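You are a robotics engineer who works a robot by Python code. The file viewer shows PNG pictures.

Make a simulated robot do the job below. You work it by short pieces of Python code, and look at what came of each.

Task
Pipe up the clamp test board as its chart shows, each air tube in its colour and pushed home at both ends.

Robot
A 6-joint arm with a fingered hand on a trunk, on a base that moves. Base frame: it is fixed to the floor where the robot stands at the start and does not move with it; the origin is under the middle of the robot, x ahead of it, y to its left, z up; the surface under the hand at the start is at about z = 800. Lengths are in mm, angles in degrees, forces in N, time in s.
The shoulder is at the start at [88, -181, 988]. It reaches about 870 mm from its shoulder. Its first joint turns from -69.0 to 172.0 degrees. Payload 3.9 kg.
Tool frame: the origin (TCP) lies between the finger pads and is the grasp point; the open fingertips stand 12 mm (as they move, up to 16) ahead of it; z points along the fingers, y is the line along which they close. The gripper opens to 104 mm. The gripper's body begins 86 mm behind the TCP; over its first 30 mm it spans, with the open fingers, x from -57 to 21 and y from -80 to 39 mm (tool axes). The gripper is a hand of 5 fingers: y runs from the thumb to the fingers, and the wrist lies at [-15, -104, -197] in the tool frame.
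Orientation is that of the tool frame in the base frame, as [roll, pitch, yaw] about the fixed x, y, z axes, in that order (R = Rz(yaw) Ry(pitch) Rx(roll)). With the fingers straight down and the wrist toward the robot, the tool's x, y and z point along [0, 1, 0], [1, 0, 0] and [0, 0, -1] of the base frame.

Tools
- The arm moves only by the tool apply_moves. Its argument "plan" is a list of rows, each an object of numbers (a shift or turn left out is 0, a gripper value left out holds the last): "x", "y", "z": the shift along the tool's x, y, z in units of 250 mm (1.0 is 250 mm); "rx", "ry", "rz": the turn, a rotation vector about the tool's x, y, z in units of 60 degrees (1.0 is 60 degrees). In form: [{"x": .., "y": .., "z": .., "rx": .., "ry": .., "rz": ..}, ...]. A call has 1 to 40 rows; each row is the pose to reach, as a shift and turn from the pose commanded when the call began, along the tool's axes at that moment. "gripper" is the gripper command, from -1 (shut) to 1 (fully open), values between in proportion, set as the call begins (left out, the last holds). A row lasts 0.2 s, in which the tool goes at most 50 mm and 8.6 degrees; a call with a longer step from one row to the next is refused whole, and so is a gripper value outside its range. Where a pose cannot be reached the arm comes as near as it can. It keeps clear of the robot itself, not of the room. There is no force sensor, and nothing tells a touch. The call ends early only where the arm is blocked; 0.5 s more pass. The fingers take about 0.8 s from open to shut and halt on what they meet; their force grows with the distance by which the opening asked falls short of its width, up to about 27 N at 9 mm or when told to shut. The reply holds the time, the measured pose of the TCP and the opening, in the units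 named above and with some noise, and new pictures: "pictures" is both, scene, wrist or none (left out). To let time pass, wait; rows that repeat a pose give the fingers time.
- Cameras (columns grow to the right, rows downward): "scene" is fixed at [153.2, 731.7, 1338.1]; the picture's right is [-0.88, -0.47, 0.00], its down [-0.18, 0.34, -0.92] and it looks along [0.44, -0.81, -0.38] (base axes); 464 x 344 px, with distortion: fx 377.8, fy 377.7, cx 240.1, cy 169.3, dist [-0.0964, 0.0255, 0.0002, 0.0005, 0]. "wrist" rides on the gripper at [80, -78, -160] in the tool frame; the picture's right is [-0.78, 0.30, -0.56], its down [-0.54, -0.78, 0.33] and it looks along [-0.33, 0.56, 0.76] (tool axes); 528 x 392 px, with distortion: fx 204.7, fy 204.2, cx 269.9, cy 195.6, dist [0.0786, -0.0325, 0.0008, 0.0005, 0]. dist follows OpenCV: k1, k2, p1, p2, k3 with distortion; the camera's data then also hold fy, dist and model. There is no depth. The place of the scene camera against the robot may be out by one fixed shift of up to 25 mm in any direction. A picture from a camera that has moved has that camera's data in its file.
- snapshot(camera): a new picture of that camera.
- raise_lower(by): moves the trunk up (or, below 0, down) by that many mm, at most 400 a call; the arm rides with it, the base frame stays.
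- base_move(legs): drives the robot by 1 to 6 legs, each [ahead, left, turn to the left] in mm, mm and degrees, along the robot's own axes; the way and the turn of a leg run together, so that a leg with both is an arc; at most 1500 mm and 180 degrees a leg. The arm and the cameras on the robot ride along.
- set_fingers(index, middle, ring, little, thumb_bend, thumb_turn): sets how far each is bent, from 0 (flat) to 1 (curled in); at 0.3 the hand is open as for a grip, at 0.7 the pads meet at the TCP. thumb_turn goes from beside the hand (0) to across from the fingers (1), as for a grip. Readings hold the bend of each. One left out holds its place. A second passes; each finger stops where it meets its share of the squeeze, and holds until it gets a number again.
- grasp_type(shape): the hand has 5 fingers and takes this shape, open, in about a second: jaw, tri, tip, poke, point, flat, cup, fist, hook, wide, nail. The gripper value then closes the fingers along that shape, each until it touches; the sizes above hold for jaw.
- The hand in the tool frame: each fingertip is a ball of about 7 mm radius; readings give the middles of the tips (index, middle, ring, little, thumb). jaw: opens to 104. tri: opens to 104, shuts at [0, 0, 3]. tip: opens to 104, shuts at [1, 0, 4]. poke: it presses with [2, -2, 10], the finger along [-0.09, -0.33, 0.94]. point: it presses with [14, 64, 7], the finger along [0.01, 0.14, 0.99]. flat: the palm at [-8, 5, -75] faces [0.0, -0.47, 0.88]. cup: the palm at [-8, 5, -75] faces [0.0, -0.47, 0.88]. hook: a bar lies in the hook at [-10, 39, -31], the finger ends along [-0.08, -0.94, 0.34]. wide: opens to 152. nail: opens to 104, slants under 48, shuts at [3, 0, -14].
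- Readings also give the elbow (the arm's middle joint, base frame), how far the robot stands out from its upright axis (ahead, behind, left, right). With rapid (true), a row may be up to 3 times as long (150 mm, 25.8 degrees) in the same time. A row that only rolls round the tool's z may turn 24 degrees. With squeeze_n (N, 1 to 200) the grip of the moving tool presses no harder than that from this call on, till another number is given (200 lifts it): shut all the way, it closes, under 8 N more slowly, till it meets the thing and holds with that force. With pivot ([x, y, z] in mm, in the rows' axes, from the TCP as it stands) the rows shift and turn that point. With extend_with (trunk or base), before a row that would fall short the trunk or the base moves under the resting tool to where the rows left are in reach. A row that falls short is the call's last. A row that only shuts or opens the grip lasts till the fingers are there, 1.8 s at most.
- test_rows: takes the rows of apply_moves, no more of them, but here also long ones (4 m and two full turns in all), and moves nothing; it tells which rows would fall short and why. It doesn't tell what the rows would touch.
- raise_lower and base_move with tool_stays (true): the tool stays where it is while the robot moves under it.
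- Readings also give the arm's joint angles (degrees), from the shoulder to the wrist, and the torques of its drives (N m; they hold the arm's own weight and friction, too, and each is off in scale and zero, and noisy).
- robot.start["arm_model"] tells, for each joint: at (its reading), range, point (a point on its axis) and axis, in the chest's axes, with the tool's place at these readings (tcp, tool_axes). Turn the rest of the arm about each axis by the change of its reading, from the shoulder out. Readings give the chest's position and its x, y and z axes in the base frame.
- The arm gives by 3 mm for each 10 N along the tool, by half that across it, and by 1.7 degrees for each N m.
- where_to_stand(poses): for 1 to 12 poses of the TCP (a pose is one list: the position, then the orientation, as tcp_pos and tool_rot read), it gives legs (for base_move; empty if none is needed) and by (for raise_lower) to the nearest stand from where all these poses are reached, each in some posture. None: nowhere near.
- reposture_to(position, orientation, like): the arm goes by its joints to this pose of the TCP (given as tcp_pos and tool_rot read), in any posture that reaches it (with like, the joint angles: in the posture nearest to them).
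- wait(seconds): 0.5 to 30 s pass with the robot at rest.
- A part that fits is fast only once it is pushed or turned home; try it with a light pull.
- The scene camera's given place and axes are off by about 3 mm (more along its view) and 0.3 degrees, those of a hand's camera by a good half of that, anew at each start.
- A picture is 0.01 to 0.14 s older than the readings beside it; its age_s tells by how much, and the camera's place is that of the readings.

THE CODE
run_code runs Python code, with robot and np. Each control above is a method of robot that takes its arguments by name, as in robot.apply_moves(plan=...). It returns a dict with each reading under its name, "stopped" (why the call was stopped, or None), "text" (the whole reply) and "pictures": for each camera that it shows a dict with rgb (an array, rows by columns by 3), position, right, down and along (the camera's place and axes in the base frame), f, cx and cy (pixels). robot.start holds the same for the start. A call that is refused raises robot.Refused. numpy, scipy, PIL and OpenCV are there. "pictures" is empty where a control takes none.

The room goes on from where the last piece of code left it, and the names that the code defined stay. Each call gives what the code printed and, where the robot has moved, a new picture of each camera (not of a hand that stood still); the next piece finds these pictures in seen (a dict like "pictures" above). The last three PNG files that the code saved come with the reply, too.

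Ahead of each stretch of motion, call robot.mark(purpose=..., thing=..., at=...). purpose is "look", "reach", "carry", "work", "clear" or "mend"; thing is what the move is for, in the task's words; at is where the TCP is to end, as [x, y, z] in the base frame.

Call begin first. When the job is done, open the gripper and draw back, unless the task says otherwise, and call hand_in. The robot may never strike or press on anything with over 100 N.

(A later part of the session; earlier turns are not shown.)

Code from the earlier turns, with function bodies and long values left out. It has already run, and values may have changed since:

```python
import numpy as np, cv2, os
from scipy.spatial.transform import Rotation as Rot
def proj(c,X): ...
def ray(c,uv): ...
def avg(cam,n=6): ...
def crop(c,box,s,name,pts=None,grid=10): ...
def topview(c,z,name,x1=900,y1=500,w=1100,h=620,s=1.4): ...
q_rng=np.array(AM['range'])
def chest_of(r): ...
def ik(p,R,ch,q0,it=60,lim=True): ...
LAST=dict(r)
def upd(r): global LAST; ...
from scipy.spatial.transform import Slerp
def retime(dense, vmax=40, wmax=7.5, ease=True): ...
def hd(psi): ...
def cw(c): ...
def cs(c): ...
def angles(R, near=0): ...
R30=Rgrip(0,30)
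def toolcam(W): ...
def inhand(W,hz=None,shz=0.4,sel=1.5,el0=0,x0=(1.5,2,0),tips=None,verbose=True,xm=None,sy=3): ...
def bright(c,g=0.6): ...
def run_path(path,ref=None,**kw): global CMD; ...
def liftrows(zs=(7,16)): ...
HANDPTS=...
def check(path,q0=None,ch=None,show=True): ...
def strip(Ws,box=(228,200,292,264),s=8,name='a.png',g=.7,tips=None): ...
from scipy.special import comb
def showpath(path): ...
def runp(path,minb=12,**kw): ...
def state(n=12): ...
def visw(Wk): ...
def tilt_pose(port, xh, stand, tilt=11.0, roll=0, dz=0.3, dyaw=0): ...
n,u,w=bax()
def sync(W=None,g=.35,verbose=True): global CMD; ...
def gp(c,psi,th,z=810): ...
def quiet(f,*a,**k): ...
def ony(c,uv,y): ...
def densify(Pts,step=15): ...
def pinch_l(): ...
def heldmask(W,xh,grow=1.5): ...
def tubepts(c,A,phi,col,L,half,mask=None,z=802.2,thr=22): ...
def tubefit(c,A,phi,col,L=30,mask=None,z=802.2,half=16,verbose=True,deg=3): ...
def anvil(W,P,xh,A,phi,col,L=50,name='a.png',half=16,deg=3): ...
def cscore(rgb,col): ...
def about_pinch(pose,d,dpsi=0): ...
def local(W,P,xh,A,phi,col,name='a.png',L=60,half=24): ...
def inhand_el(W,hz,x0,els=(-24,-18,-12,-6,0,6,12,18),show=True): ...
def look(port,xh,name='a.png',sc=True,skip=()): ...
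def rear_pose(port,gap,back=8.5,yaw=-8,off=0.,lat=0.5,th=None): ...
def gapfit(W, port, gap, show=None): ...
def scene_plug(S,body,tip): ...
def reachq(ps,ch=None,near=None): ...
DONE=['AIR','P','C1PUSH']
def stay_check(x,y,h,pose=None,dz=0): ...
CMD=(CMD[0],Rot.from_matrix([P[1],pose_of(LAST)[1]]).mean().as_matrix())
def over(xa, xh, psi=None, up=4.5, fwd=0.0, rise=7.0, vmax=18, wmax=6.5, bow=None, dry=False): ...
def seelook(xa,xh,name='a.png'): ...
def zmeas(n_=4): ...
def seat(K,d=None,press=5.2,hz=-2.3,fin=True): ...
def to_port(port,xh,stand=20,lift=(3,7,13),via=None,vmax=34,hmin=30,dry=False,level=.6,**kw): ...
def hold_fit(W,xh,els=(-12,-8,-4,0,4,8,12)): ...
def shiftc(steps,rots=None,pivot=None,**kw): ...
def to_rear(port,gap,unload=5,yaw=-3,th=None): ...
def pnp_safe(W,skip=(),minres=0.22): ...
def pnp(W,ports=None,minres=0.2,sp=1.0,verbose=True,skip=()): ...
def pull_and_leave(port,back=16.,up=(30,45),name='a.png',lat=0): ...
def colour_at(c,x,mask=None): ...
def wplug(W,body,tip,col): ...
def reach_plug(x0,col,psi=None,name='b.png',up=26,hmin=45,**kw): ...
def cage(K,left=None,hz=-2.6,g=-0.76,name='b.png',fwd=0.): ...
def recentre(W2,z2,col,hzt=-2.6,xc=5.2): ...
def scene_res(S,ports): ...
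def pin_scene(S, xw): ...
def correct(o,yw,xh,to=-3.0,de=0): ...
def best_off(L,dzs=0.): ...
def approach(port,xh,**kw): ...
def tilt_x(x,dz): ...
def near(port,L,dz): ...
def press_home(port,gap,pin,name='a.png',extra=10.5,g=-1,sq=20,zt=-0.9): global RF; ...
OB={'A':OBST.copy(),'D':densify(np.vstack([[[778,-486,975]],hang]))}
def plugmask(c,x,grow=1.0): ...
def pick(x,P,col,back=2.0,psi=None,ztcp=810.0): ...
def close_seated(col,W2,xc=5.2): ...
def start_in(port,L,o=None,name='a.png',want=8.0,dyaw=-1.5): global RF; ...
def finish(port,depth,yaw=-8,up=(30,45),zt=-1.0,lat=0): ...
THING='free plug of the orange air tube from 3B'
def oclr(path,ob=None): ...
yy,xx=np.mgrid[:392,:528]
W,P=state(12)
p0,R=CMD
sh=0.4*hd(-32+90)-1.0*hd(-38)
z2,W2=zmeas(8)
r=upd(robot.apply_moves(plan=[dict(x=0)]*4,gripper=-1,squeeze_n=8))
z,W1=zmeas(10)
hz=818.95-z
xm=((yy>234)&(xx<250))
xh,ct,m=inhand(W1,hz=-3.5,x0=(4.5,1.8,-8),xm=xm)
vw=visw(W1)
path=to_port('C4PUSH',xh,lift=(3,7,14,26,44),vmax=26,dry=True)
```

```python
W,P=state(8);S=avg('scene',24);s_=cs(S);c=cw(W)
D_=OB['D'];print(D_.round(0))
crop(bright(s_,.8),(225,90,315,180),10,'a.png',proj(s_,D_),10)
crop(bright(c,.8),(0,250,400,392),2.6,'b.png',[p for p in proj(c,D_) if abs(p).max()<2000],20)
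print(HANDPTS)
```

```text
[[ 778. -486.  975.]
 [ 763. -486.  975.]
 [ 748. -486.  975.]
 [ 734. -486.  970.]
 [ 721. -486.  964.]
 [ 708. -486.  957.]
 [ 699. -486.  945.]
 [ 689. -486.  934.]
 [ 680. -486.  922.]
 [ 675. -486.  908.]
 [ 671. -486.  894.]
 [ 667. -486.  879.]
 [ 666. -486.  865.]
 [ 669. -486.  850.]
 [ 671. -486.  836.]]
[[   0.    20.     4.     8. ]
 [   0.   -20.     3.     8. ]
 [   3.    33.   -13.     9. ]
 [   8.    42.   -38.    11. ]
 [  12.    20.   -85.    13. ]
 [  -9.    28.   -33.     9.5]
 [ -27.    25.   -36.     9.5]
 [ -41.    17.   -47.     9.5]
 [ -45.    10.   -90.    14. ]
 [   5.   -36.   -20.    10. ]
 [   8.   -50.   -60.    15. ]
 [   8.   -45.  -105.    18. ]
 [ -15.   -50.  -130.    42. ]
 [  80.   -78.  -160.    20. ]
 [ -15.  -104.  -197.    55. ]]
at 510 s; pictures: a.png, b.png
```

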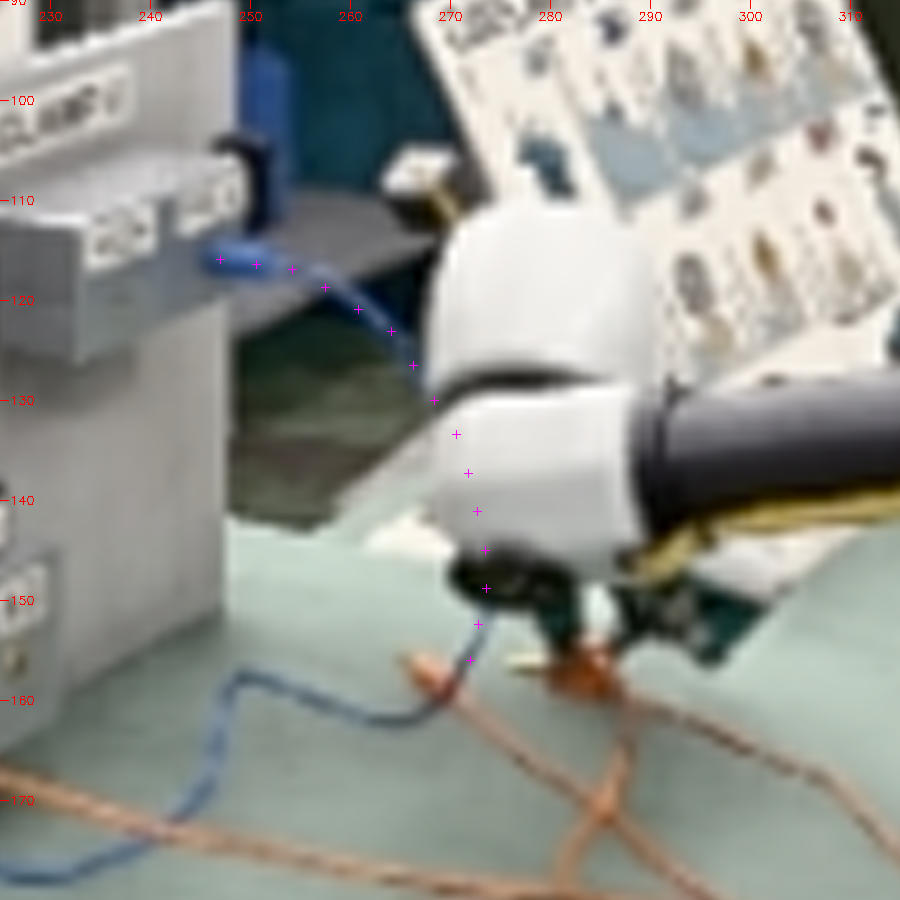

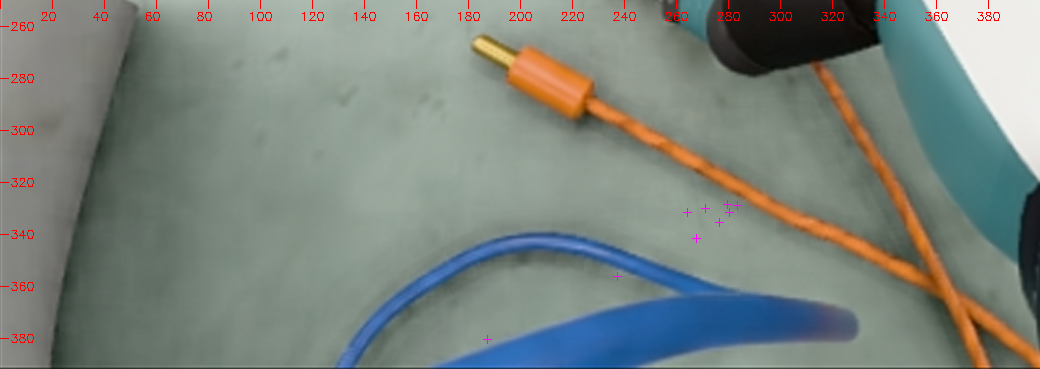

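```python
uvD=proj(s_,D_);ys=np.interp(np.arange(len(D_)),[0,2,8,14],[-486,-485,-468,-460]);Dn=np.array([ony(s_,[uv],y)[0] for uv,y in zip(uvD,ys)]);print(proj(c,Dn[5:]).round(0))
OB['D']=densify(Dn,8);OBST=np.vstack(list(OB.values()))
for via in ([(.33,(622,-535,905),.5),(.66,(640,-450,975),.5)],[(.35,(640,-535,930),.5),(.68,(665,-455,985),.5)]):
    path=to_port('C4PUSH',xh,lift=(3,7,14,26),vmax=28,dry=True,via=[(t,np.array(p,float),k) for t,p,k in via]);print(oclr(path).round(0))
    print([round(np.linalg.norm(OB['D']-(p+R@R30.T@np.array([33,0,-3.])),axis=1).min()) for p,R in path])
```

```text
[[-10000. -10000.]
 [   228.    477.]
 [   286.    444.]
 [   322.    423.]
 [   325.    406.]
 [   325.    395.]
 [   325.    386.]
 [   318.    383.]
 [   306.    382.]
 [   297.    381.]]
[ 651. -559.  823.] [-32.  28.  -0.]
[ 651. -559.  827.] [-32.  28.  -0.]
[ 651. -559.  834.] [-32.  28.  -0.]
[ 651. -559.  846.] [-32.  28.  -0.]
[ 645. -567.  857.] [-34.  28.  -1.]
[ 634. -579.  879.] [-36.  28.  -3.]
[ 624. -586.  903.] [-39.  28.  -4.]
[ 632. -568.  907.] [-40.  28.  -2.]
[ 645. -545.  901.] [-38.  28.  -1.]
[ 658. -521.  899.] [-35.  28.  -0.]
[ 669. -497.  904.] [-31.  28.  -0.]
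[ 674. -475.  918.] [-27.  29.  -1.]
[ 672. -463.  942.] [-22.  29.  -3.]
[ 663. -458.  967.] [-18.  30.  -5.]
[ 656. -452.  992.] [-12.  29.  -7.]
[ 664. -443. 1002.] [-5. 28. -7.]
[ 687. -434.  993.] [-0. 28. -3.]
[ 704. -426.  983.] [ 1. 28. -1.]
[ 712. -421.  978.] [ 2. 28. -0.]
[ 723. -422.  978.] [ 2. 28. -0.]
[ 730. -422.  978.] [ 2. 28. -0.]
[ 732. -422.  978.] [ 2. 28. -0.]
rows 22 ikerr 0.0 margin 9 sv 48 dq 8 board 40 table 27 q end [ 20.  44.   0.  80.  -2. -89. 114.]
[14. 15. 18. 22. 30. 46. 60. 45. 21.  7.  2. 11. 10. 28. 49. 50. 32. 28. 27. 26. 25. 24.]
[121, 120, 119, 118, 125, 135, 142, 123, 100, 78, 58, 37, 13, 13, 38, 50, 51, 57, 63, 65, 65, 65]
[ 651. -559.  823.] [-32.  28.  -0.]
[ 651. -559.  827.] [-32.  28.  -0.]
[ 651. -559.  834.] [-32.  28.  -0.]
[ 651. -559.  846.] [-32.  28.  -0.]
[ 648. -561.  860.] [-33.  28.  -1.]
[ 642. -563.  886.] [-34.  28.  -2.]
[ 637. -562.  912.] [-36.  27.  -4.]
[ 640. -553.  932.] [-37.  28.  -5.]
[ 656. -537.  919.] [-35.  28.  -5.]
[ 671. -517.  909.] [-32.  28.  -4.]
[ 684. -495.  909.] [-28.  28.  -4.]
[ 689. -479.  928.] [-24.  29.  -4.]
[ 686. -469.  953.] [-21.  29.  -3.]
[ 680. -460.  977.] [-18.  29.  -3.]
[ 674. -447.  999.] [-13.  28.  -3.]
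[ 674. -431. 1013.] [-7. 28. -2.]
[ 692. -423. 1001.] [-1. 28. -1.]
[ 706. -422.  987.] [ 1. 28. -0.]
[ 712. -421.  978.] [ 2. 28. -0.]
[ 723. -422.  978.] [ 2. 28. -0.]
[ 730. -422.  978.] [ 2. 28. -0.]
[ 732. -422.  978.] [ 2. 28. -0.]
rows 22 ikerr 0.0 margin 9 sv 49 dq 8 board 40 table 27 q end [ 20.  44.   0.  80.  -2. -89. 114.]
[14. 15. 18. 22. 27. 31. 39. 41. 17.  6. 12. 15. 11. 22. 42. 56. 44. 34. 27. 26. 25. 24.]
[121, 120, 119, 118, 119, 118, 115, 104, 88, 74, 59, 40, 14, 14, 41, 64, 65, 63, 63, 65, 65, 65]
at 510 s; pictures: none, as the robot has not moved
```

```python
def bez(a,goal,ctrl,vmax=28,wmax=6.5,f0=0.15,f1=0.9):
    Kp=np.array([a[0]]+[np.array(k,float) for k in ctrl]+[goal[0]]);m=len(Kp)-1;t=np.linspace(0,1,120)[:,None]
    B=sum(comb(m,i)*t**i*(1-t)**(m-i)*Kp[i] for i in range(m+1));s=np.r_[0,np.cumsum(np.linalg.norm(np.diff(B,axis=0),axis=1))];s/=s[-1]
    sl=Slerp([0,1],Rot.from_matrix([a[1],goal[1]]));g=np.clip((s-f0)/(f1-f0),0,1);g=.5*g+.5*g*g*(3-2*g)
    return retime([(b,sl(k).as_matrix()) for b,k in zip(B,g)],vmax,wmax)
def tipclr(path,ob): return [round(np.linalg.norm(ob-(p+R@R30.T@np.array([30,0,-3.])),axis=1).min()) for p,R in path]
goal=tilt_pose('C4PUSH',xh,20,tilt=0,dz=0);pre=liftrows((3,7,14))
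path=pre+bez(pre[-1],(goal[0]-2*n,goal[1]),[(645,-558,900),(590,-535,965),(600,-435,990),goal[0]-70*n],vmax=27)+[goal]
showpath(path);check(path);print(oclr(path).round(0));print(tipclr(path,OB['D']))
```

```text
[ 651. -559.  823.] [-32.  28.  -0.]
[ 651. -559.  827.] [-32.  28.  -0.]
[ 651. -559.  834.] [-32.  28.  -0.]
[ 649. -558.  848.] [-32.  28.  -0.]
[ 642. -555.  873.] [-32.  28.  -0.]
[ 634. -547.  896.] [-30.  28.   0.]
[ 626. -535.  917.] [-27.  28.   0.]
[ 620. -519.  937.] [-23.  28.   0.]
[ 618. -499.  953.] [-18.  28.   0.]
[ 622. -477.  966.] [-13.  28.   0.]
[ 633. -456.  974.] [-8. 28.  0.]
[ 652. -439.  979.] [-4. 28. -0.]
[ 675. -428.  980.] [-0. 28. -0.]
[ 700. -423.  979.] [ 2. 28. -0.]
[ 720. -422.  978.] [ 2. 28. -0.]
[ 730. -422.  978.] [ 2. 28. -0.]
[ 732. -422.  978.] [ 2. 28. -0.]
rows 17 ikerr 0.5 margin -4 sv 0 dq 10 board 40 table 27 q end [-54. 121.   0.  91.  56. -53. 176.]
[14. 15. 18. 25. 24. 32. 39. 44. 46. 50. 51. 41. 33. 29. 26. 25. 25.]
[119, 118, 117, 115, 108, 97, 83, 67, 53, 42, 39, 44, 51, 60, 64, 64, 64]
at 510 s; pictures: none, as the robot has not moved
```

```python
def qtrace(path):
    qq=LAST['joint angles'];ch=chest_of(LAST);o,_=check(path,show=False)
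    for (p,R),k in zip(path,o):
        qq,e=ik(p,R,ch,qq,lim=False);print(p.round(0),angles(R,90).round(0),qq.round(0),k[:4].round(0))
qtrace(path);print(q_rng)
```

```text
[ 651. -559.  823.] [-32.  28.  -0.] [ 19.  41.   0.  47.  -6. -80. 143.] [ 0. 29. 52.  0.]
[ 651. -559.  827.] [-32.  28.  -0.] [ 18.  41.   0.  48.  -6. -81. 143.] [ 0. 29. 53.  1.]
[ 651. -559.  834.] [-32.  28.  -0.] [ 17.  42.   0.  50.  -5. -82. 143.] [ 0. 29. 54.  2.]
[ 649. -558.  848.] [-32.  28.  -0.] [ 15.  43.   0.  55.  -3. -85. 143.] [ 0. 29. 56.  5.]
[ 642. -555.  873.] [-32.  28.  -0.] [ 11.  46.   0.  64.   1. -91. 144.] [ 0. 24. 58.  9.]
[ 634. -547.  896.] [-30.  28.   0.] [  5.  50.   0.  74.   7. -95. 146.] [ 0. 20. 55. 10.]
[ 626. -535.  917.] [-27.  28.   0.] [ -2.  56.   0.  84.  13. -98. 149.] [ 0. 17. 45. 10.]
[ 620. -519.  937.] [-23.  28.   0.] [ -9.  62.   0.  93.  20. -98. 153.] [ 0. 17. 32.  9.]
[ 618. -499.  953.] [-18.  28.   0.] [-17.  71.   0. 100.  27. -96. 159.] [ 0. 13. 15.  9.]
[ 622. -477.  966.] [-13.  28.   0.] [-23.  79.   0. 105.  33. -92. 163.] [1. 9. 0. 8.]
[ 633. -456.  974.] [-8. 28.  0.] [-30.  89.   0. 108.  38. -85. 168.] [ 0.  4. 17. 10.]
[ 652. -439.  979.] [-4. 28. -0.] [-36.  98.   0. 107.  42. -77. 173.] [ 0. -1. 35. 10.]
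[ 675. -428.  980.] [-0. 28. -0.] [-42. 106.   0. 104.  46. -69. 175.] [ 0. -3. 52.  8.]
[ 700. -423.  979.] [ 2. 28. -0.] [-47. 113.   0.  99.  49. -61. 176.] [ 0. -4. 65.  8.]
[ 720. -422.  978.] [ 2. 28. -0.] [-51. 118.   0.  95.  53. -56. 176.] [ 0. -4. 68.  5.]
[ 730. -422.  978.] [ 2. 28. -0.] [-53. 121.   0.  92.  56. -53. 176.] [ 0. -4. 66.  3.]
[ 732. -422.  978.] [ 2. 28. -0.] [-54. 121.   0.  91.  56. -53. 176.] [ 0. -4. 66.  1.]
[[ -66.  170.]
 [ -23.  147.]
 [   0.    0.]
 [   2.  144.]
 [-164.  164.]
 [-115.  115.]
 [-172.  172.]]
at 510 s; pictures: none, as the robot has not moved
```

```python
for ctrl,f0,f1 in (([(640,-557,875),(575,-520,885),(595,-405,880),(650,-405,945),goal[0]-45*n],.1,.8),([(640,-557,875),(570,-520,880),(590,-395,860),(665,-400,930),goal[0]-35*n],.2,.95)):
    path=pre+bez(pre[-1],(goal[0]-2*n,goal[1]),ctrl,vmax=27,f0=f0,f1=f1)+[goal]
    qtrace(path);print(oclr(path).round(0));print(tipclr(path,OB['D']))
```

```text
[ 651. -559.  823.] [-32.  28.  -0.] [ 19.  41.   0.  47.  -6. -80. 143.] [ 0. 29. 52.  0.]
[ 651. -559.  827.] [-32.  28.  -0.] [ 18.  41.   0.  48.  -6. -81. 143.] [ 0. 29. 53.  1.]
[ 651. -559.  834.] [-32.  28.  -0.] [ 17.  42.   0.  50.  -5. -82. 143.] [ 0. 29. 54.  2.]
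[ 645. -557.  846.] [-32.  28.  -0.] [ 14.  43.   0.  56.  -2. -86. 144.] [ 0. 28. 58.  6.]
[ 631. -544.  862.] [-31.  28.   0.] [  7.  46.   0.  68.   2. -92. 146.] [ 0. 23. 61. 11.]
[ 619. -525.  872.] [-28.  28.   0.] [  1.  48.   0.  78.   5. -95. 148.] [ 0. 20. 59. 10.]
[ 612. -502.  881.] [-24.  28.   0.] [ -4.  49.   0.  86.   6. -97. 148.] [ 0. 18. 56.  8.]
[ 611. -479.  891.] [-19.  28.   0.] [ -6.  50.   0.  92.   6. -97. 147.] [ 0. 18. 54.  6.]
[ 616. -457.  902.] [-13.  28.   0.] [ -7.  50.   0.  96.   5. -97. 144.] [ 0. 18. 52.  4.]
[ 627. -439.  915.] [-8. 28.  0.] [ -5.  50.   0.  98.   5. -97. 140.] [ 0. 18. 51.  4.]
[ 642. -426.  930.] [-4. 28. -0.] [ -3.  50.   0.  99.   4. -95. 135.] [ 0. 20. 51.  5.]
[ 660. -419.  946.] [ 0. 28. -0.] [ -0.  50.   0.  98.   5. -94. 130.] [ 0. 21. 52.  5.]
[ 680. -418.  961.] [ 2. 28. -0.] [  4.  50.   0.  95.   5. -93. 125.] [ 0. 22. 55.  5.]
[ 702. -419.  972.] [ 2. 28. -0.] [ 11.  47.   0.  89.   2. -92. 120.] [ 0. 23. 61.  7.]
[ 720. -422.  978.] [ 2. 28. -0.] [ 16.  45.   0.  84.  -0. -90. 116.] [ 0. 25. 66.  5.]
[ 730. -422.  978.] [ 2. 28. -0.] [ 19.  44.   0.  81.  -2. -89. 114.] [ 0. 26. 69.  3.]
[ 732. -422.  978.] [ 2. 28. -0.] [ 20.  44.   0.  80.  -2. -89. 114.] [ 0. 26. 70.  1.]
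[14. 15. 18. 24. 22. 28. 28. 31. 38. 31. 26. 26. 28. 26. 26. 25. 24.]
[119, 118, 117, 113, 98, 77, 54, 31, 16, 25, 40, 52, 60, 63, 64, 64, 64]
[ 651. -559.  823.] [-32.  28.  -0.] [ 19.  41.   0.  47.  -6. -80. 143.] [ 0. 29. 52.  0.]
[ 651. -559.  827.] [-32.  28.  -0.] [ 18.  41.   0.  48.  -6. -81. 143.] [ 0. 29. 53.  1.]
[ 651. -559.  834.] [-32.  28.  -0.] [ 17.  42.   0.  50.  -5. -82. 143.] [ 0. 29. 54.  2.]
[ 645. -557.  846.] [-32.  28.  -0.] [ 14.  43.   0.  57.  -2. -86. 144.] [ 0. 28. 58.  6.]
[ 629. -543.  860.] [-32.  28.  -0.] [  8.  45.   0.  68.   2. -92. 147.] [ 0. 23. 61. 11.]
[ 617. -522.  869.] [-32.  28.   0.] [  4.  46.   0.  76.   3. -97. 149.] [ 0. 18. 61.  8.]
[ 611. -499.  875.] [-29.  28.   0.] [   1.   46.    0.   82.    3. -100.  149.] [ 0. 15. 62.  7.]
[ 611. -475.  882.] [-25.  28.   0.] [   0.   45.    0.   87.    1. -101.  147.] [ 0. 14. 62.  5.]
[ 617. -452.  892.] [-21.  28.   0.] [   1.   43.    0.   90.   -1. -102.  144.] [ 0. 13. 64.  4.]
[ 630. -434.  904.] [-16.  28.   0.] [   3.   42.    0.   91.   -3. -101.  139.] [ 0. 14. 65.  5.]
[ 646. -422.  919.] [-11.  28.   0.] [  5.  42.   0.  92.  -3. -99. 134.] [ 0. 16. 65.  5.]
[ 665. -416.  936.] [-6. 28. -0.] [  7.  43.   0.  91.  -2. -97. 129.] [ 0. 18. 65.  5.]
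[ 684. -415.  952.] [-2. 28. -0.] [  9.  45.   0.  90.  -1. -95. 124.] [ 0. 20. 64.  5.]
[ 704. -418.  968.] [ 1. 28. -0.] [ 13.  46.   0.  88.   0. -92. 120.] [ 0. 23. 64.  5.]
[ 720. -421.  977.] [ 2. 28. -0.] [ 16.  45.   0.  84.  -0. -90. 116.] [ 0. 25. 67.  4.]
[ 730. -422.  978.] [ 2. 28. -0.] [ 19.  44.   0.  81.  -2. -89. 114.] [ 0. 26. 69.  3.]
[ 732. -422.  978.] [ 2. 28. -0.] [ 20.  44.   0.  80.  -2. -89. 114.] [ 0. 26. 70.  1.]
[14. 15. 18. 24. 22. 26. 25. 29. 36. 27. 24. 23. 24. 24. 25. 25. 24.]
[119, 118, 117, 113, 98, 77, 54, 31, 13, 23, 40, 53, 61, 64, 64, 64, 64]
at 510 s; pictures: none, as the robot has not moved
```

```python
port='C4PUSH'
path=pre+bez(pre[-1],(goal[0]-2*n,goal[1]),[(640,-557,875),(560,-520,885),(580,-405,880),(650,-405,945),goal[0]-45*n],vmax=27,f0=.12,f1=.85)+[goal]
print(oclr(path).round(0));print(tipclr(path,OB['D']))
def arrive(port,xh):
    W,P=state(10);sync(W);o=hold_fit(W,xh);xh=o[3,:5];assert colour_at(toolcam(W),xh) is not None and visw(W)[3]>6.3,'plug lost'
    L=look(port,xh,name='c.png');dz=pin_scene(cs(avg('scene',24)),L['xw']);return L,dz
robot.mark(purpose='carry',thing=THING+' to port '+port,at=tilt_pose(port,xh,0,0)[0].round(0).tolist())
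r=runp(path);assert r is not None
L,dz=arrive(port,xh)
```

```text
[14. 15. 18. 24. 24. 32. 35. 39. 44. 38. 31. 27. 28. 26. 26. 25. 24.]
[119, 118, 117, 113, 99, 79, 58, 37, 24, 27, 39, 51, 59, 63, 64, 64, 64]
rows 17 ikerr 0.0 margin 15 sv 51 dq 12 board 40 table 27 q end [ 20.  44.   0.  80.  -2. -89. 114.]
t 513.6 tcp [733.8, -424.1, 979.2] rot [-180.0, -28.3, 2.5] open 12.3 stopped None
  q [18.9, 44.3, 0.0, 81.4, -1.4, -89.4, 114.6] base [24.7, -58.5, 28.0] trunk [-384.0, 73.0]
  bend [0.69, 1.0, 1.0, 1.0, 0.66, 1.0] tips [[0.8, 9.3, 2.7], [-7.7, -2.7, -57.1], [-24.5, -5.1, -65.3], [-36.7, -6.3, -70.7], [-0.3, -10.3, 1.4]]
measured - commanded [ 1.5 -1.8 -0.1]
pitch {-12: np.float64(9.77), -8: np.float64(8.88), -4: np.float64(8.1), 0: np.float64(7.6), 4: np.float64(7.35), 8: np.float64(7.17), 12: np.float64(7.66)} yaw [-12.5 -10.7  -9.   -7.2  -5.4  -3.6  -1.9]
pnp: too few ['C4PUSH']
in hand [ 4.3  0.8 -3.4 -7.1 -0. ] visw 8.2 | tip kin [-18.6  -3.1  -0.1] pnp [-18.5  -3.5  -0.8] yaw -2.0 el 0.3 | centre off axis [-2.6 -1. ]
pin above fit 4.4 mm (contrast 19)
at 514 s; pictures: scene, wrist, c.png
```

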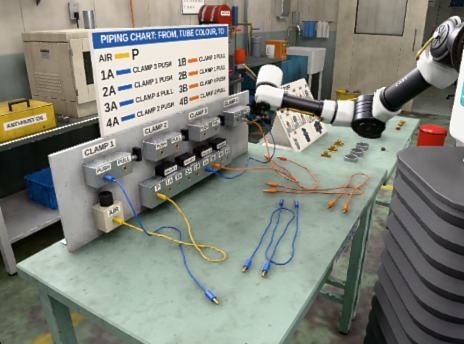

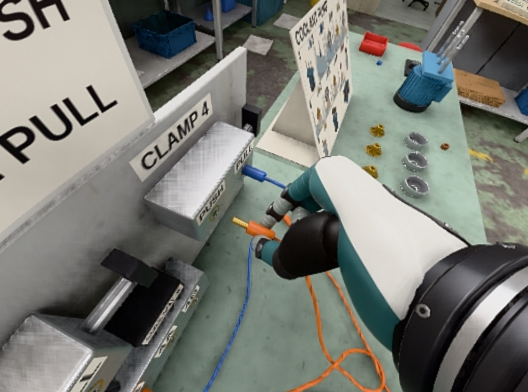

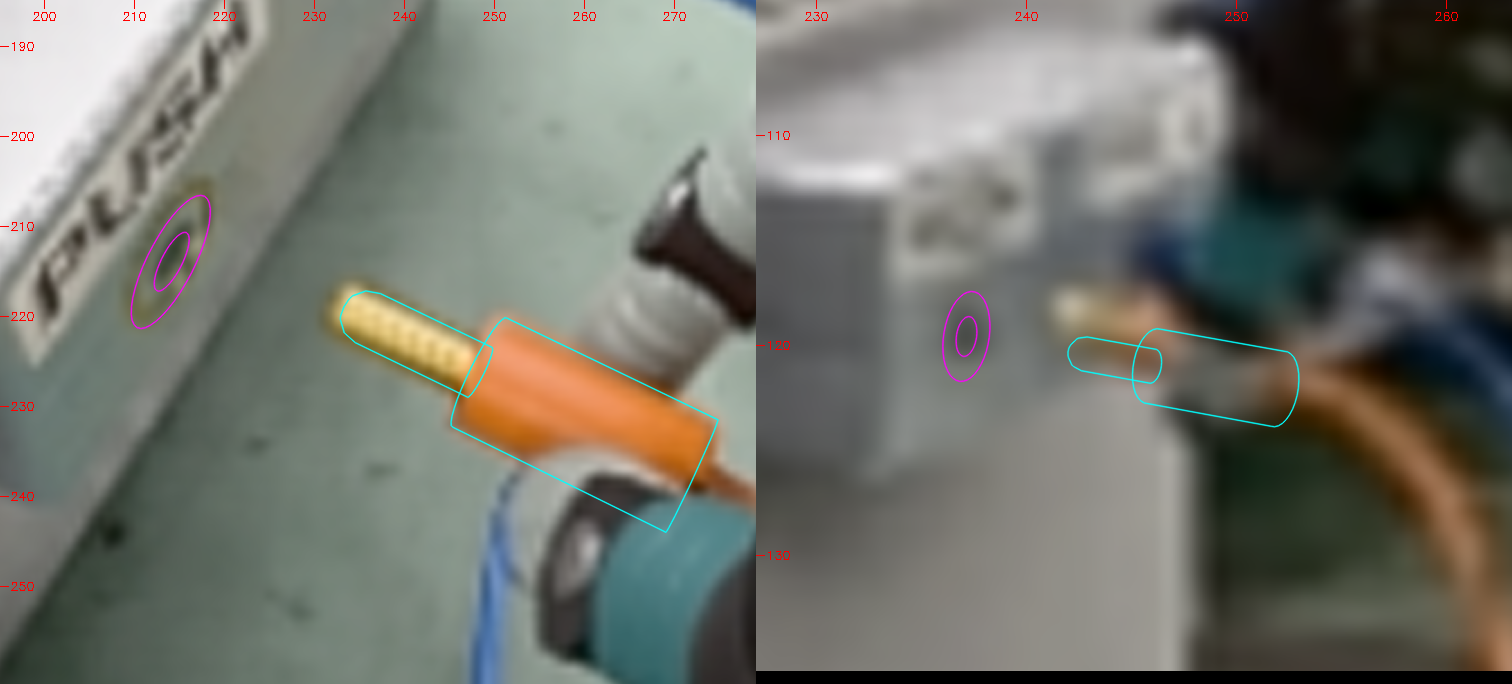

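```python
print(tilt_x(L['x'],dz),best_off(L))
```

```text
[ 4.3  0.8 -3.4 -3.3  8.7] [-18.6  -3.3  -0.6]
at 514 s; pictures: none, as the robot has not moved
```

```python
L,dz=near(port,L,dz);print(best_off(L))
```

```text
pnp: too few []
in hand [ 4.6  0.7 -3.4 -3.1  8.7] visw 8.2 | tip kin [-3.7  0.6  0.2] pnp [-3.   0.8  0.4] yaw 0.1 el 4.9 | centre off axis [ 0.7 -1.8]
pin above fit 1.4 mm (contrast 33)
[-3.3  0.7  0.4]
at 515 s; pictures: scene, wrist, c.png
```

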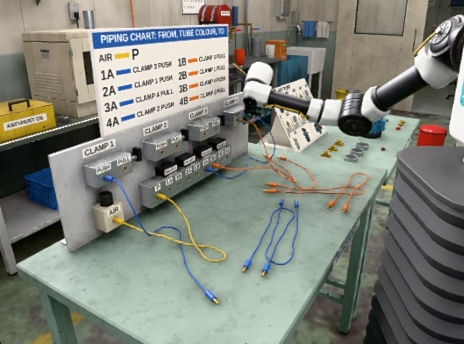

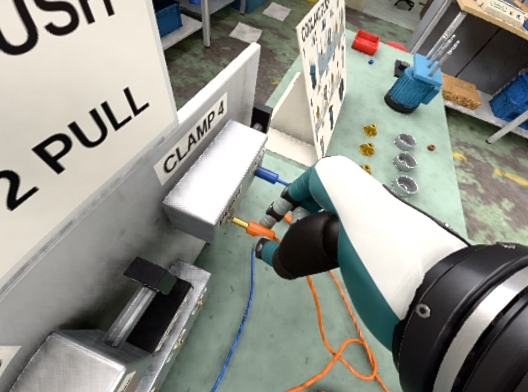

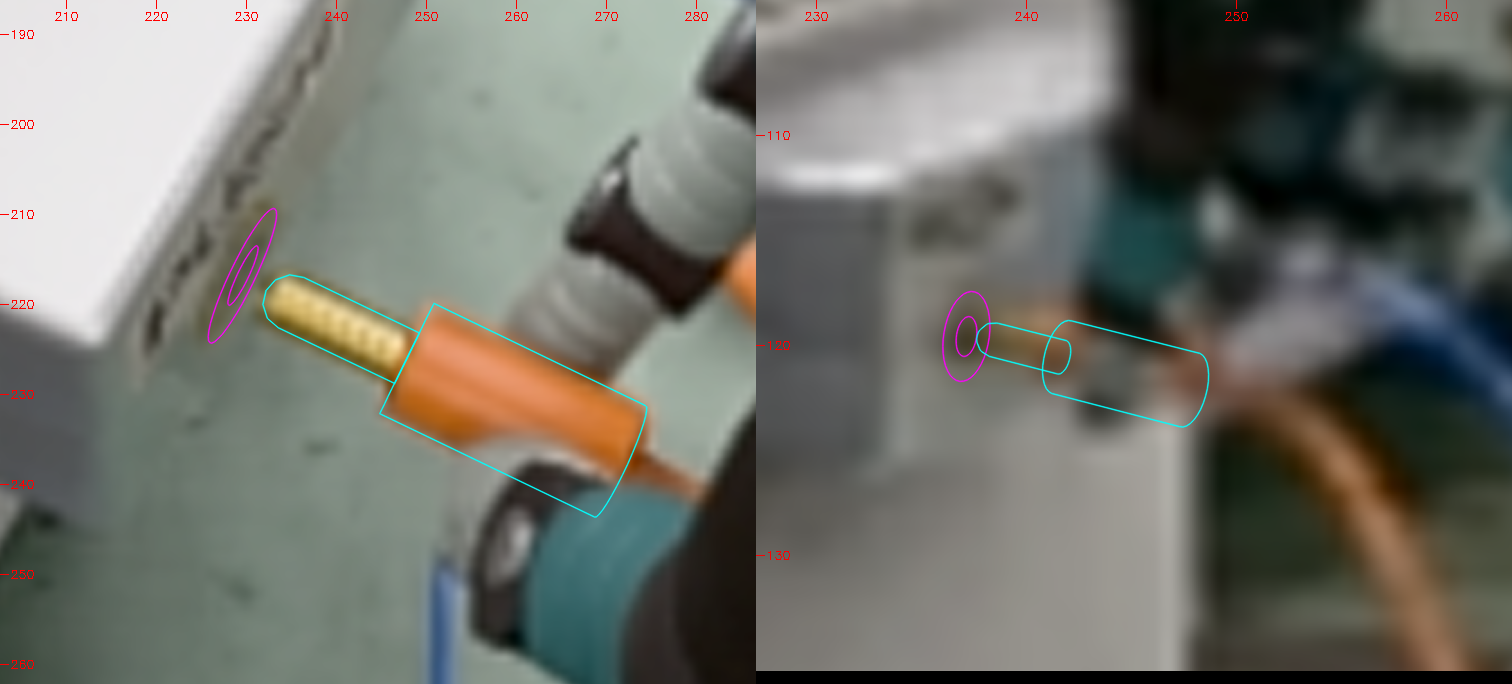

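```python
robot.mark(purpose='work',thing='push the plug into port '+port,at=(CMD[0]+13*n).round(0).tolist())
x_,o_=start_in(port,L,o=(-3.3,0.8,1.0),dyaw=-1.5)
```

```text
in hand [ 4.6  0.4 -3.4 -5.5  8.7] depth 2.8 tip off [-1.3 -0.2] yaw -2.3 visw 8.5
F [-0.4  0.4  0.7] line [ 2.9 -0.2 -2.4]
in hand [ 3.4  0.5 -3.4 -3.4  8.8] depth 5.3 tip off [-0.5  1.5] yaw -1.6 visw 8.2
F [3.2 1.  1.1] line [ 5.4  0.2 -0.6] [0.8, 9.3, 2.7] [-0.5, -9.8, 2.2]
in hand [ 3.1 -0.1 -3.4 -0.4  9. ] depth 9.2 tip off [-1.3 -0.1] yaw -0.1 visw 7.9
F [3.4 1.5 1.4] line [ 9.3 -1.3 -2.3] [0.8, 9.3, 2.7] [-2.0, -8.6, 2.2]
at 519 s; pictures: scene, wrist, a.png
```

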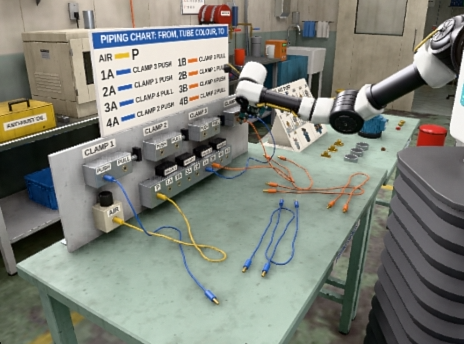

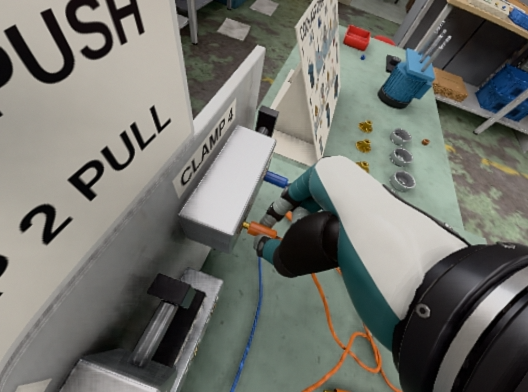

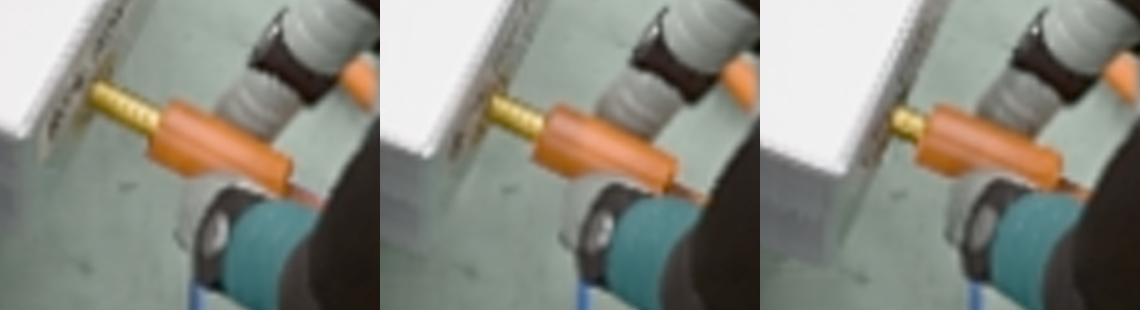

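```python
I=finish(port,o_[0],yaw=-7,up=(30,45));print(DONE)
```

```text
gap 7.5 left -0.0 yaw -1.3 pinch [-42.    0.5   0.3]
[1.3, 6.8, 4.8] [0.0, -8.4, 4.3]
F [24.6  0.  -0.3] [1.2, 5.0, 5.0] [0.2, -7.3, 4.3]
gap 1.3 left -0.3 yaw -0.2 pinch [-30.3  -1.    1. ]
pull F [-4.4  1.5 -1.1] [1.5, 6.3, 5.1] [0.2, -7.3, 4.3]
gap -0.4 left -2.0 yaw -1.6 pinch [-33.5  -2.3   0.7]
pnp: too few []
front (in,left,up) [ 0.1 -0.8  0. ] yaw -0.4 el 1.1 e 6.6 | centre in level frame [ 56.6   5.7 -49.2]
measured - commanded [-0.3  2.4  0.8]
['AIR', 'P', 'C1PUSH', '3A', 'C4PULL', '3B', 'C4PUSH']
at 528 s; pictures: scene, wrist, a.png, b.png
```

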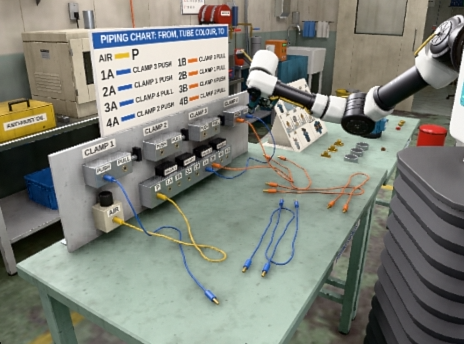

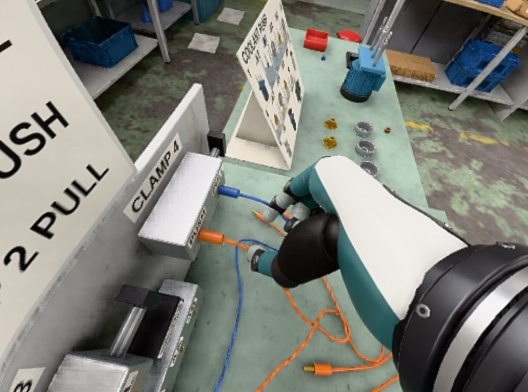

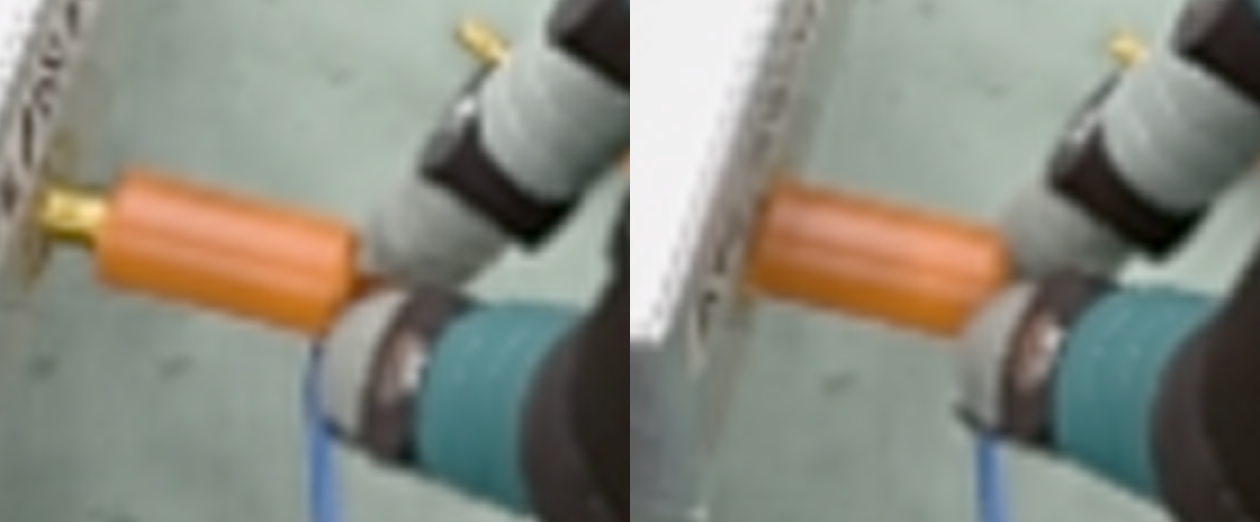

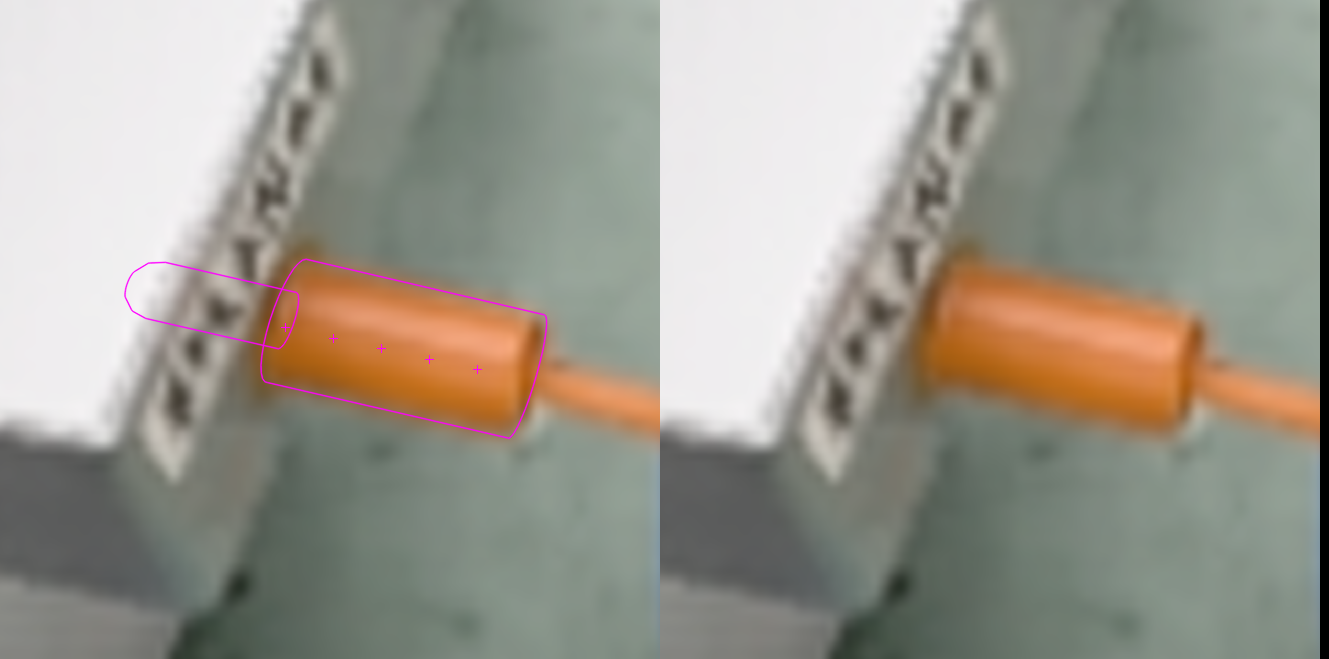

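```python
W,P=state(12);S=avg('scene',30);c=cw(W);s_=cs(S)
crop(bright(c,.8),(150,170,450,392),4,'a.png',None,20)
crop(bright(s_,.85),(195,100,395,225),7,'b.png',None,10)
topview(s_,802,'c.png',x1=820,y1=-100,w=560,h=520,s=2.0);print(P[0])
```

```text
[ 715.7 -419.2 1023.7]
at 528 s; pictures: a.png, b.png, c.png
```

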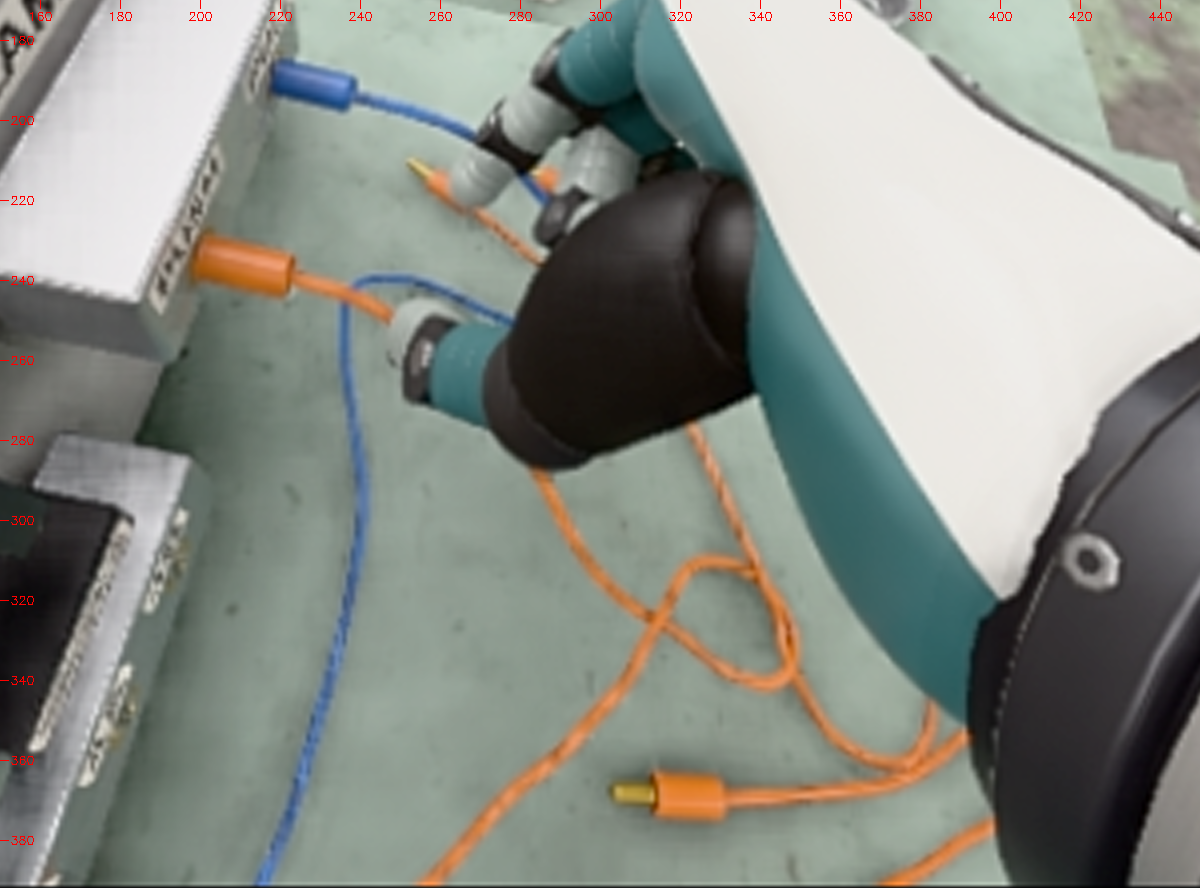

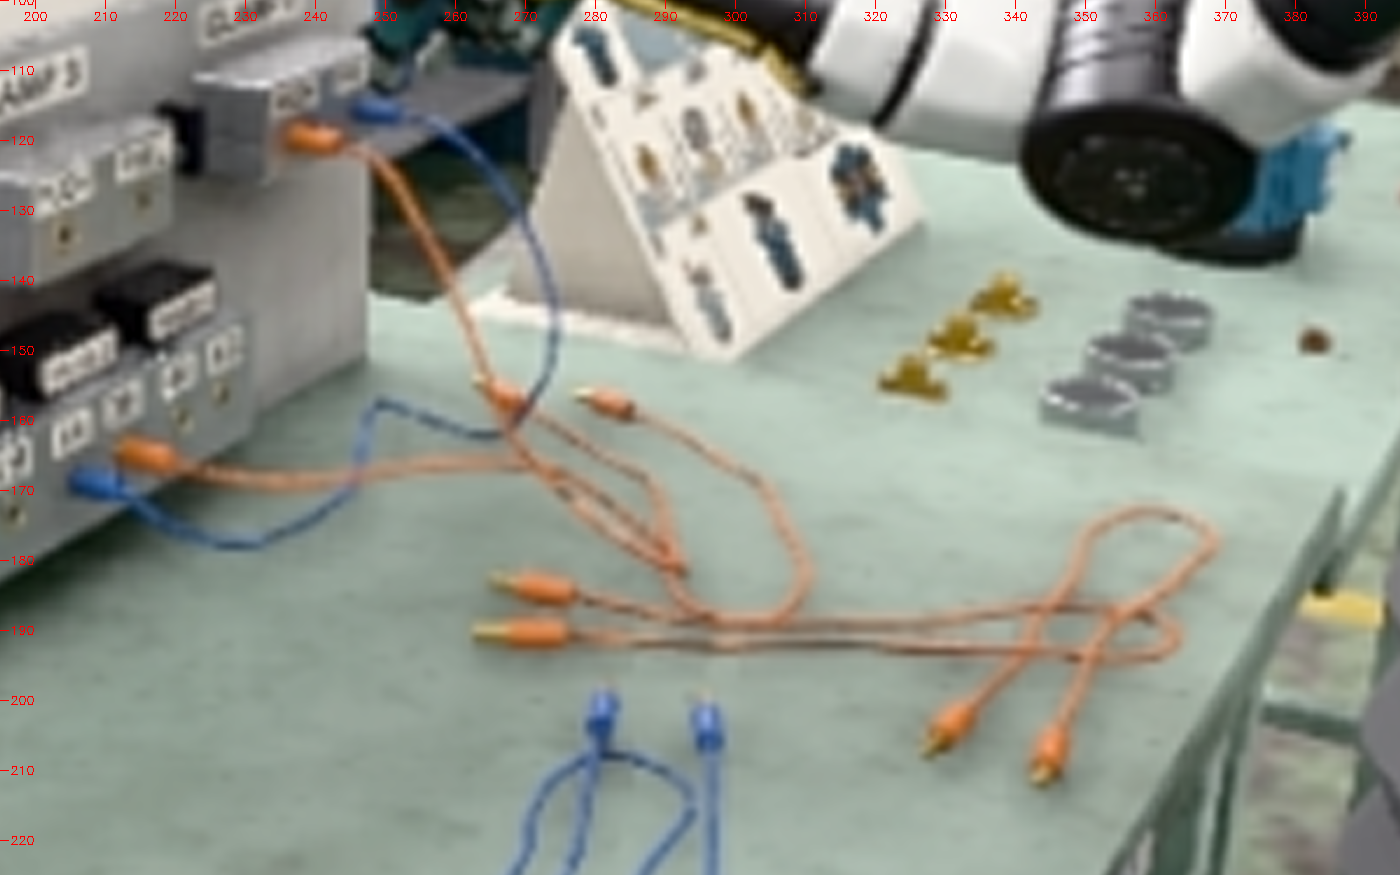

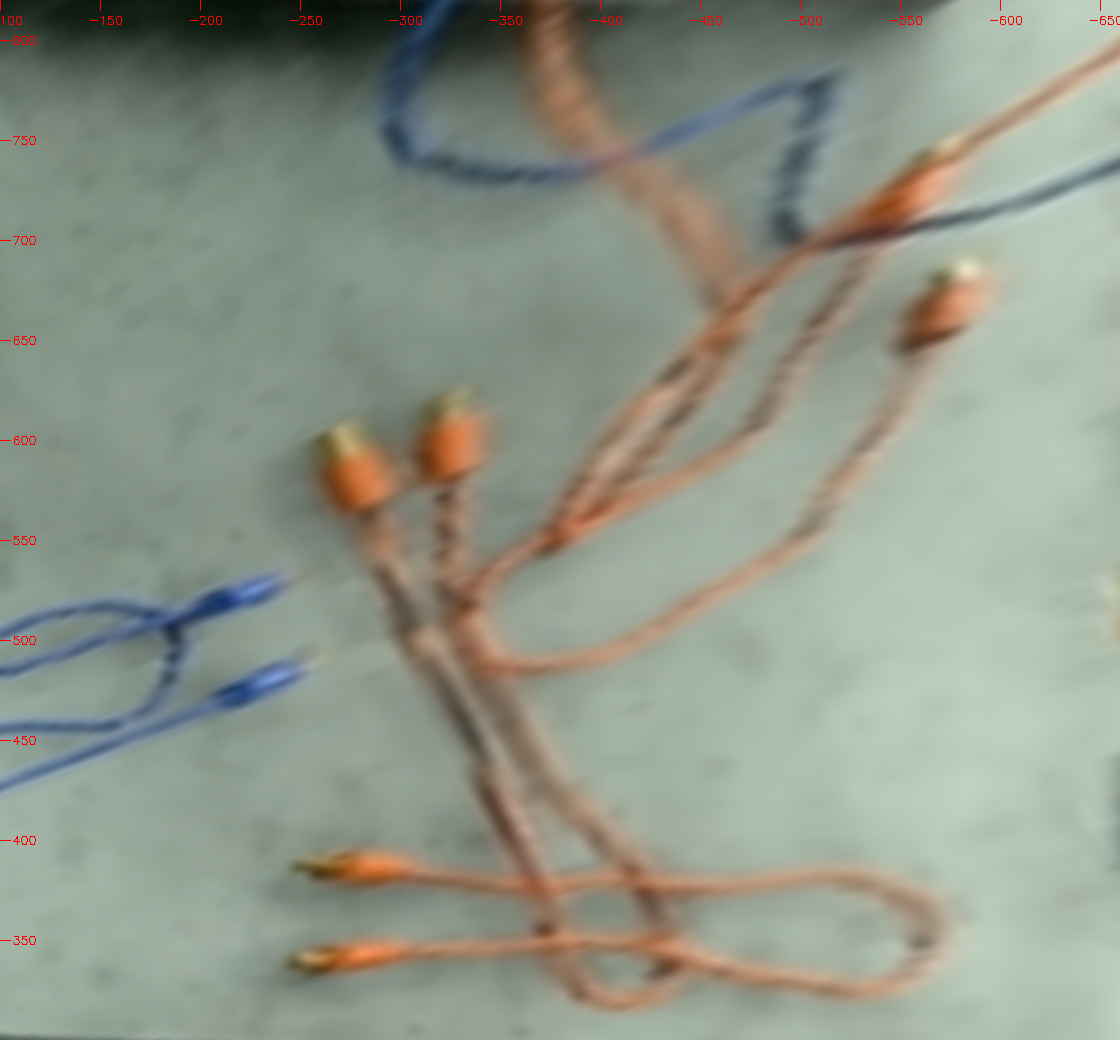

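```python
def tri_curve(s_,c,spts,wpts,yr=(-600,350)):
    wp=densify(wpts,1.0);out=[]
    for uv in spts:
        ys=np.arange(yr[0],yr[1],1.);d=ray(s_,[uv])[0];X=s_['position']+np.outer((ys-s_['position'][1])/d[1],d);X=X[X[:,2]>799]
        pr=proj(c,X);e=np.linalg.norm(pr[:,None]-wp[None],axis=2).min(1);i=e.argmin();out.append(np.r_[X[i],e[i]])
    return np.array(out)
A=tri_curve(s_,c,[(243.6,120),(250,123.6),(256.4,134.3),(261.4,144.3),(265.7,155.7),(270,165),(277.9,173.6),(286.4,179.3),(292.4,181.4)],[(223.8,239.3),(247.5,248.8),(270,268),(285,288.8),(297.5,311.3),(315,326.3),(332.5,338.8),(343.8,341.3),(348.8,333.8)]);print(A.round(0))
B=tri_curve(s_,c,[(286.4,176.4),(276.4,169.3)],[(348.8,333.8),(340,315),(330,310),(321,313.8)]);print(B.round(0))
C=tri_curve(s_,c,[(269.3,166),(260,166.3),(252.1,167.1),(243,168)],[(330,310),(321,313.8),(313.8,327.5),(297.5,350),(275,370),(257.5,391),(235,420)]);print(C.round(0))
G=tri_curve(s_,c,[(278,163),(287,168),(290,175),(291,183),(297,188.5)],[(270,222),(286,236),(322,275),(338,310),(347,335),(360,355),(378,362)]);print(G.round(0))
```

```text
[[ 758. -421.  977.    0.]
 [ 731. -418.  969.    0.]
 [ 703. -413.  935.    0.]
 [ 675. -398.  907.    0.]
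 [ 649. -379.  876.    0.]
 [ 629. -373.  847.    0.]
 [ 594. -360.  828.    0.]
 [ 560. -354.  816.    0.]
 [ 543. -366.  808.    1.]]
[[ 575. -393.  809.    0.]
 [ 607. -378.  834.    6.]]
[[ 623. -353.  852.    0.]
 [ 646. -328.  855.    0.]
 [ 666. -310.  855.    0.]
 [ 688. -286.  856.    0.]]
[[ 657. -512.  802.    0.]
 [ 573. -389.  842.    0.]
 [ 564. -399.  814.    0.]
 [ 546. -362.  803.    1.]
 [ 515. -338.  799.    1.]]
at 528 s; pictures: none, as the robot has not moved
```

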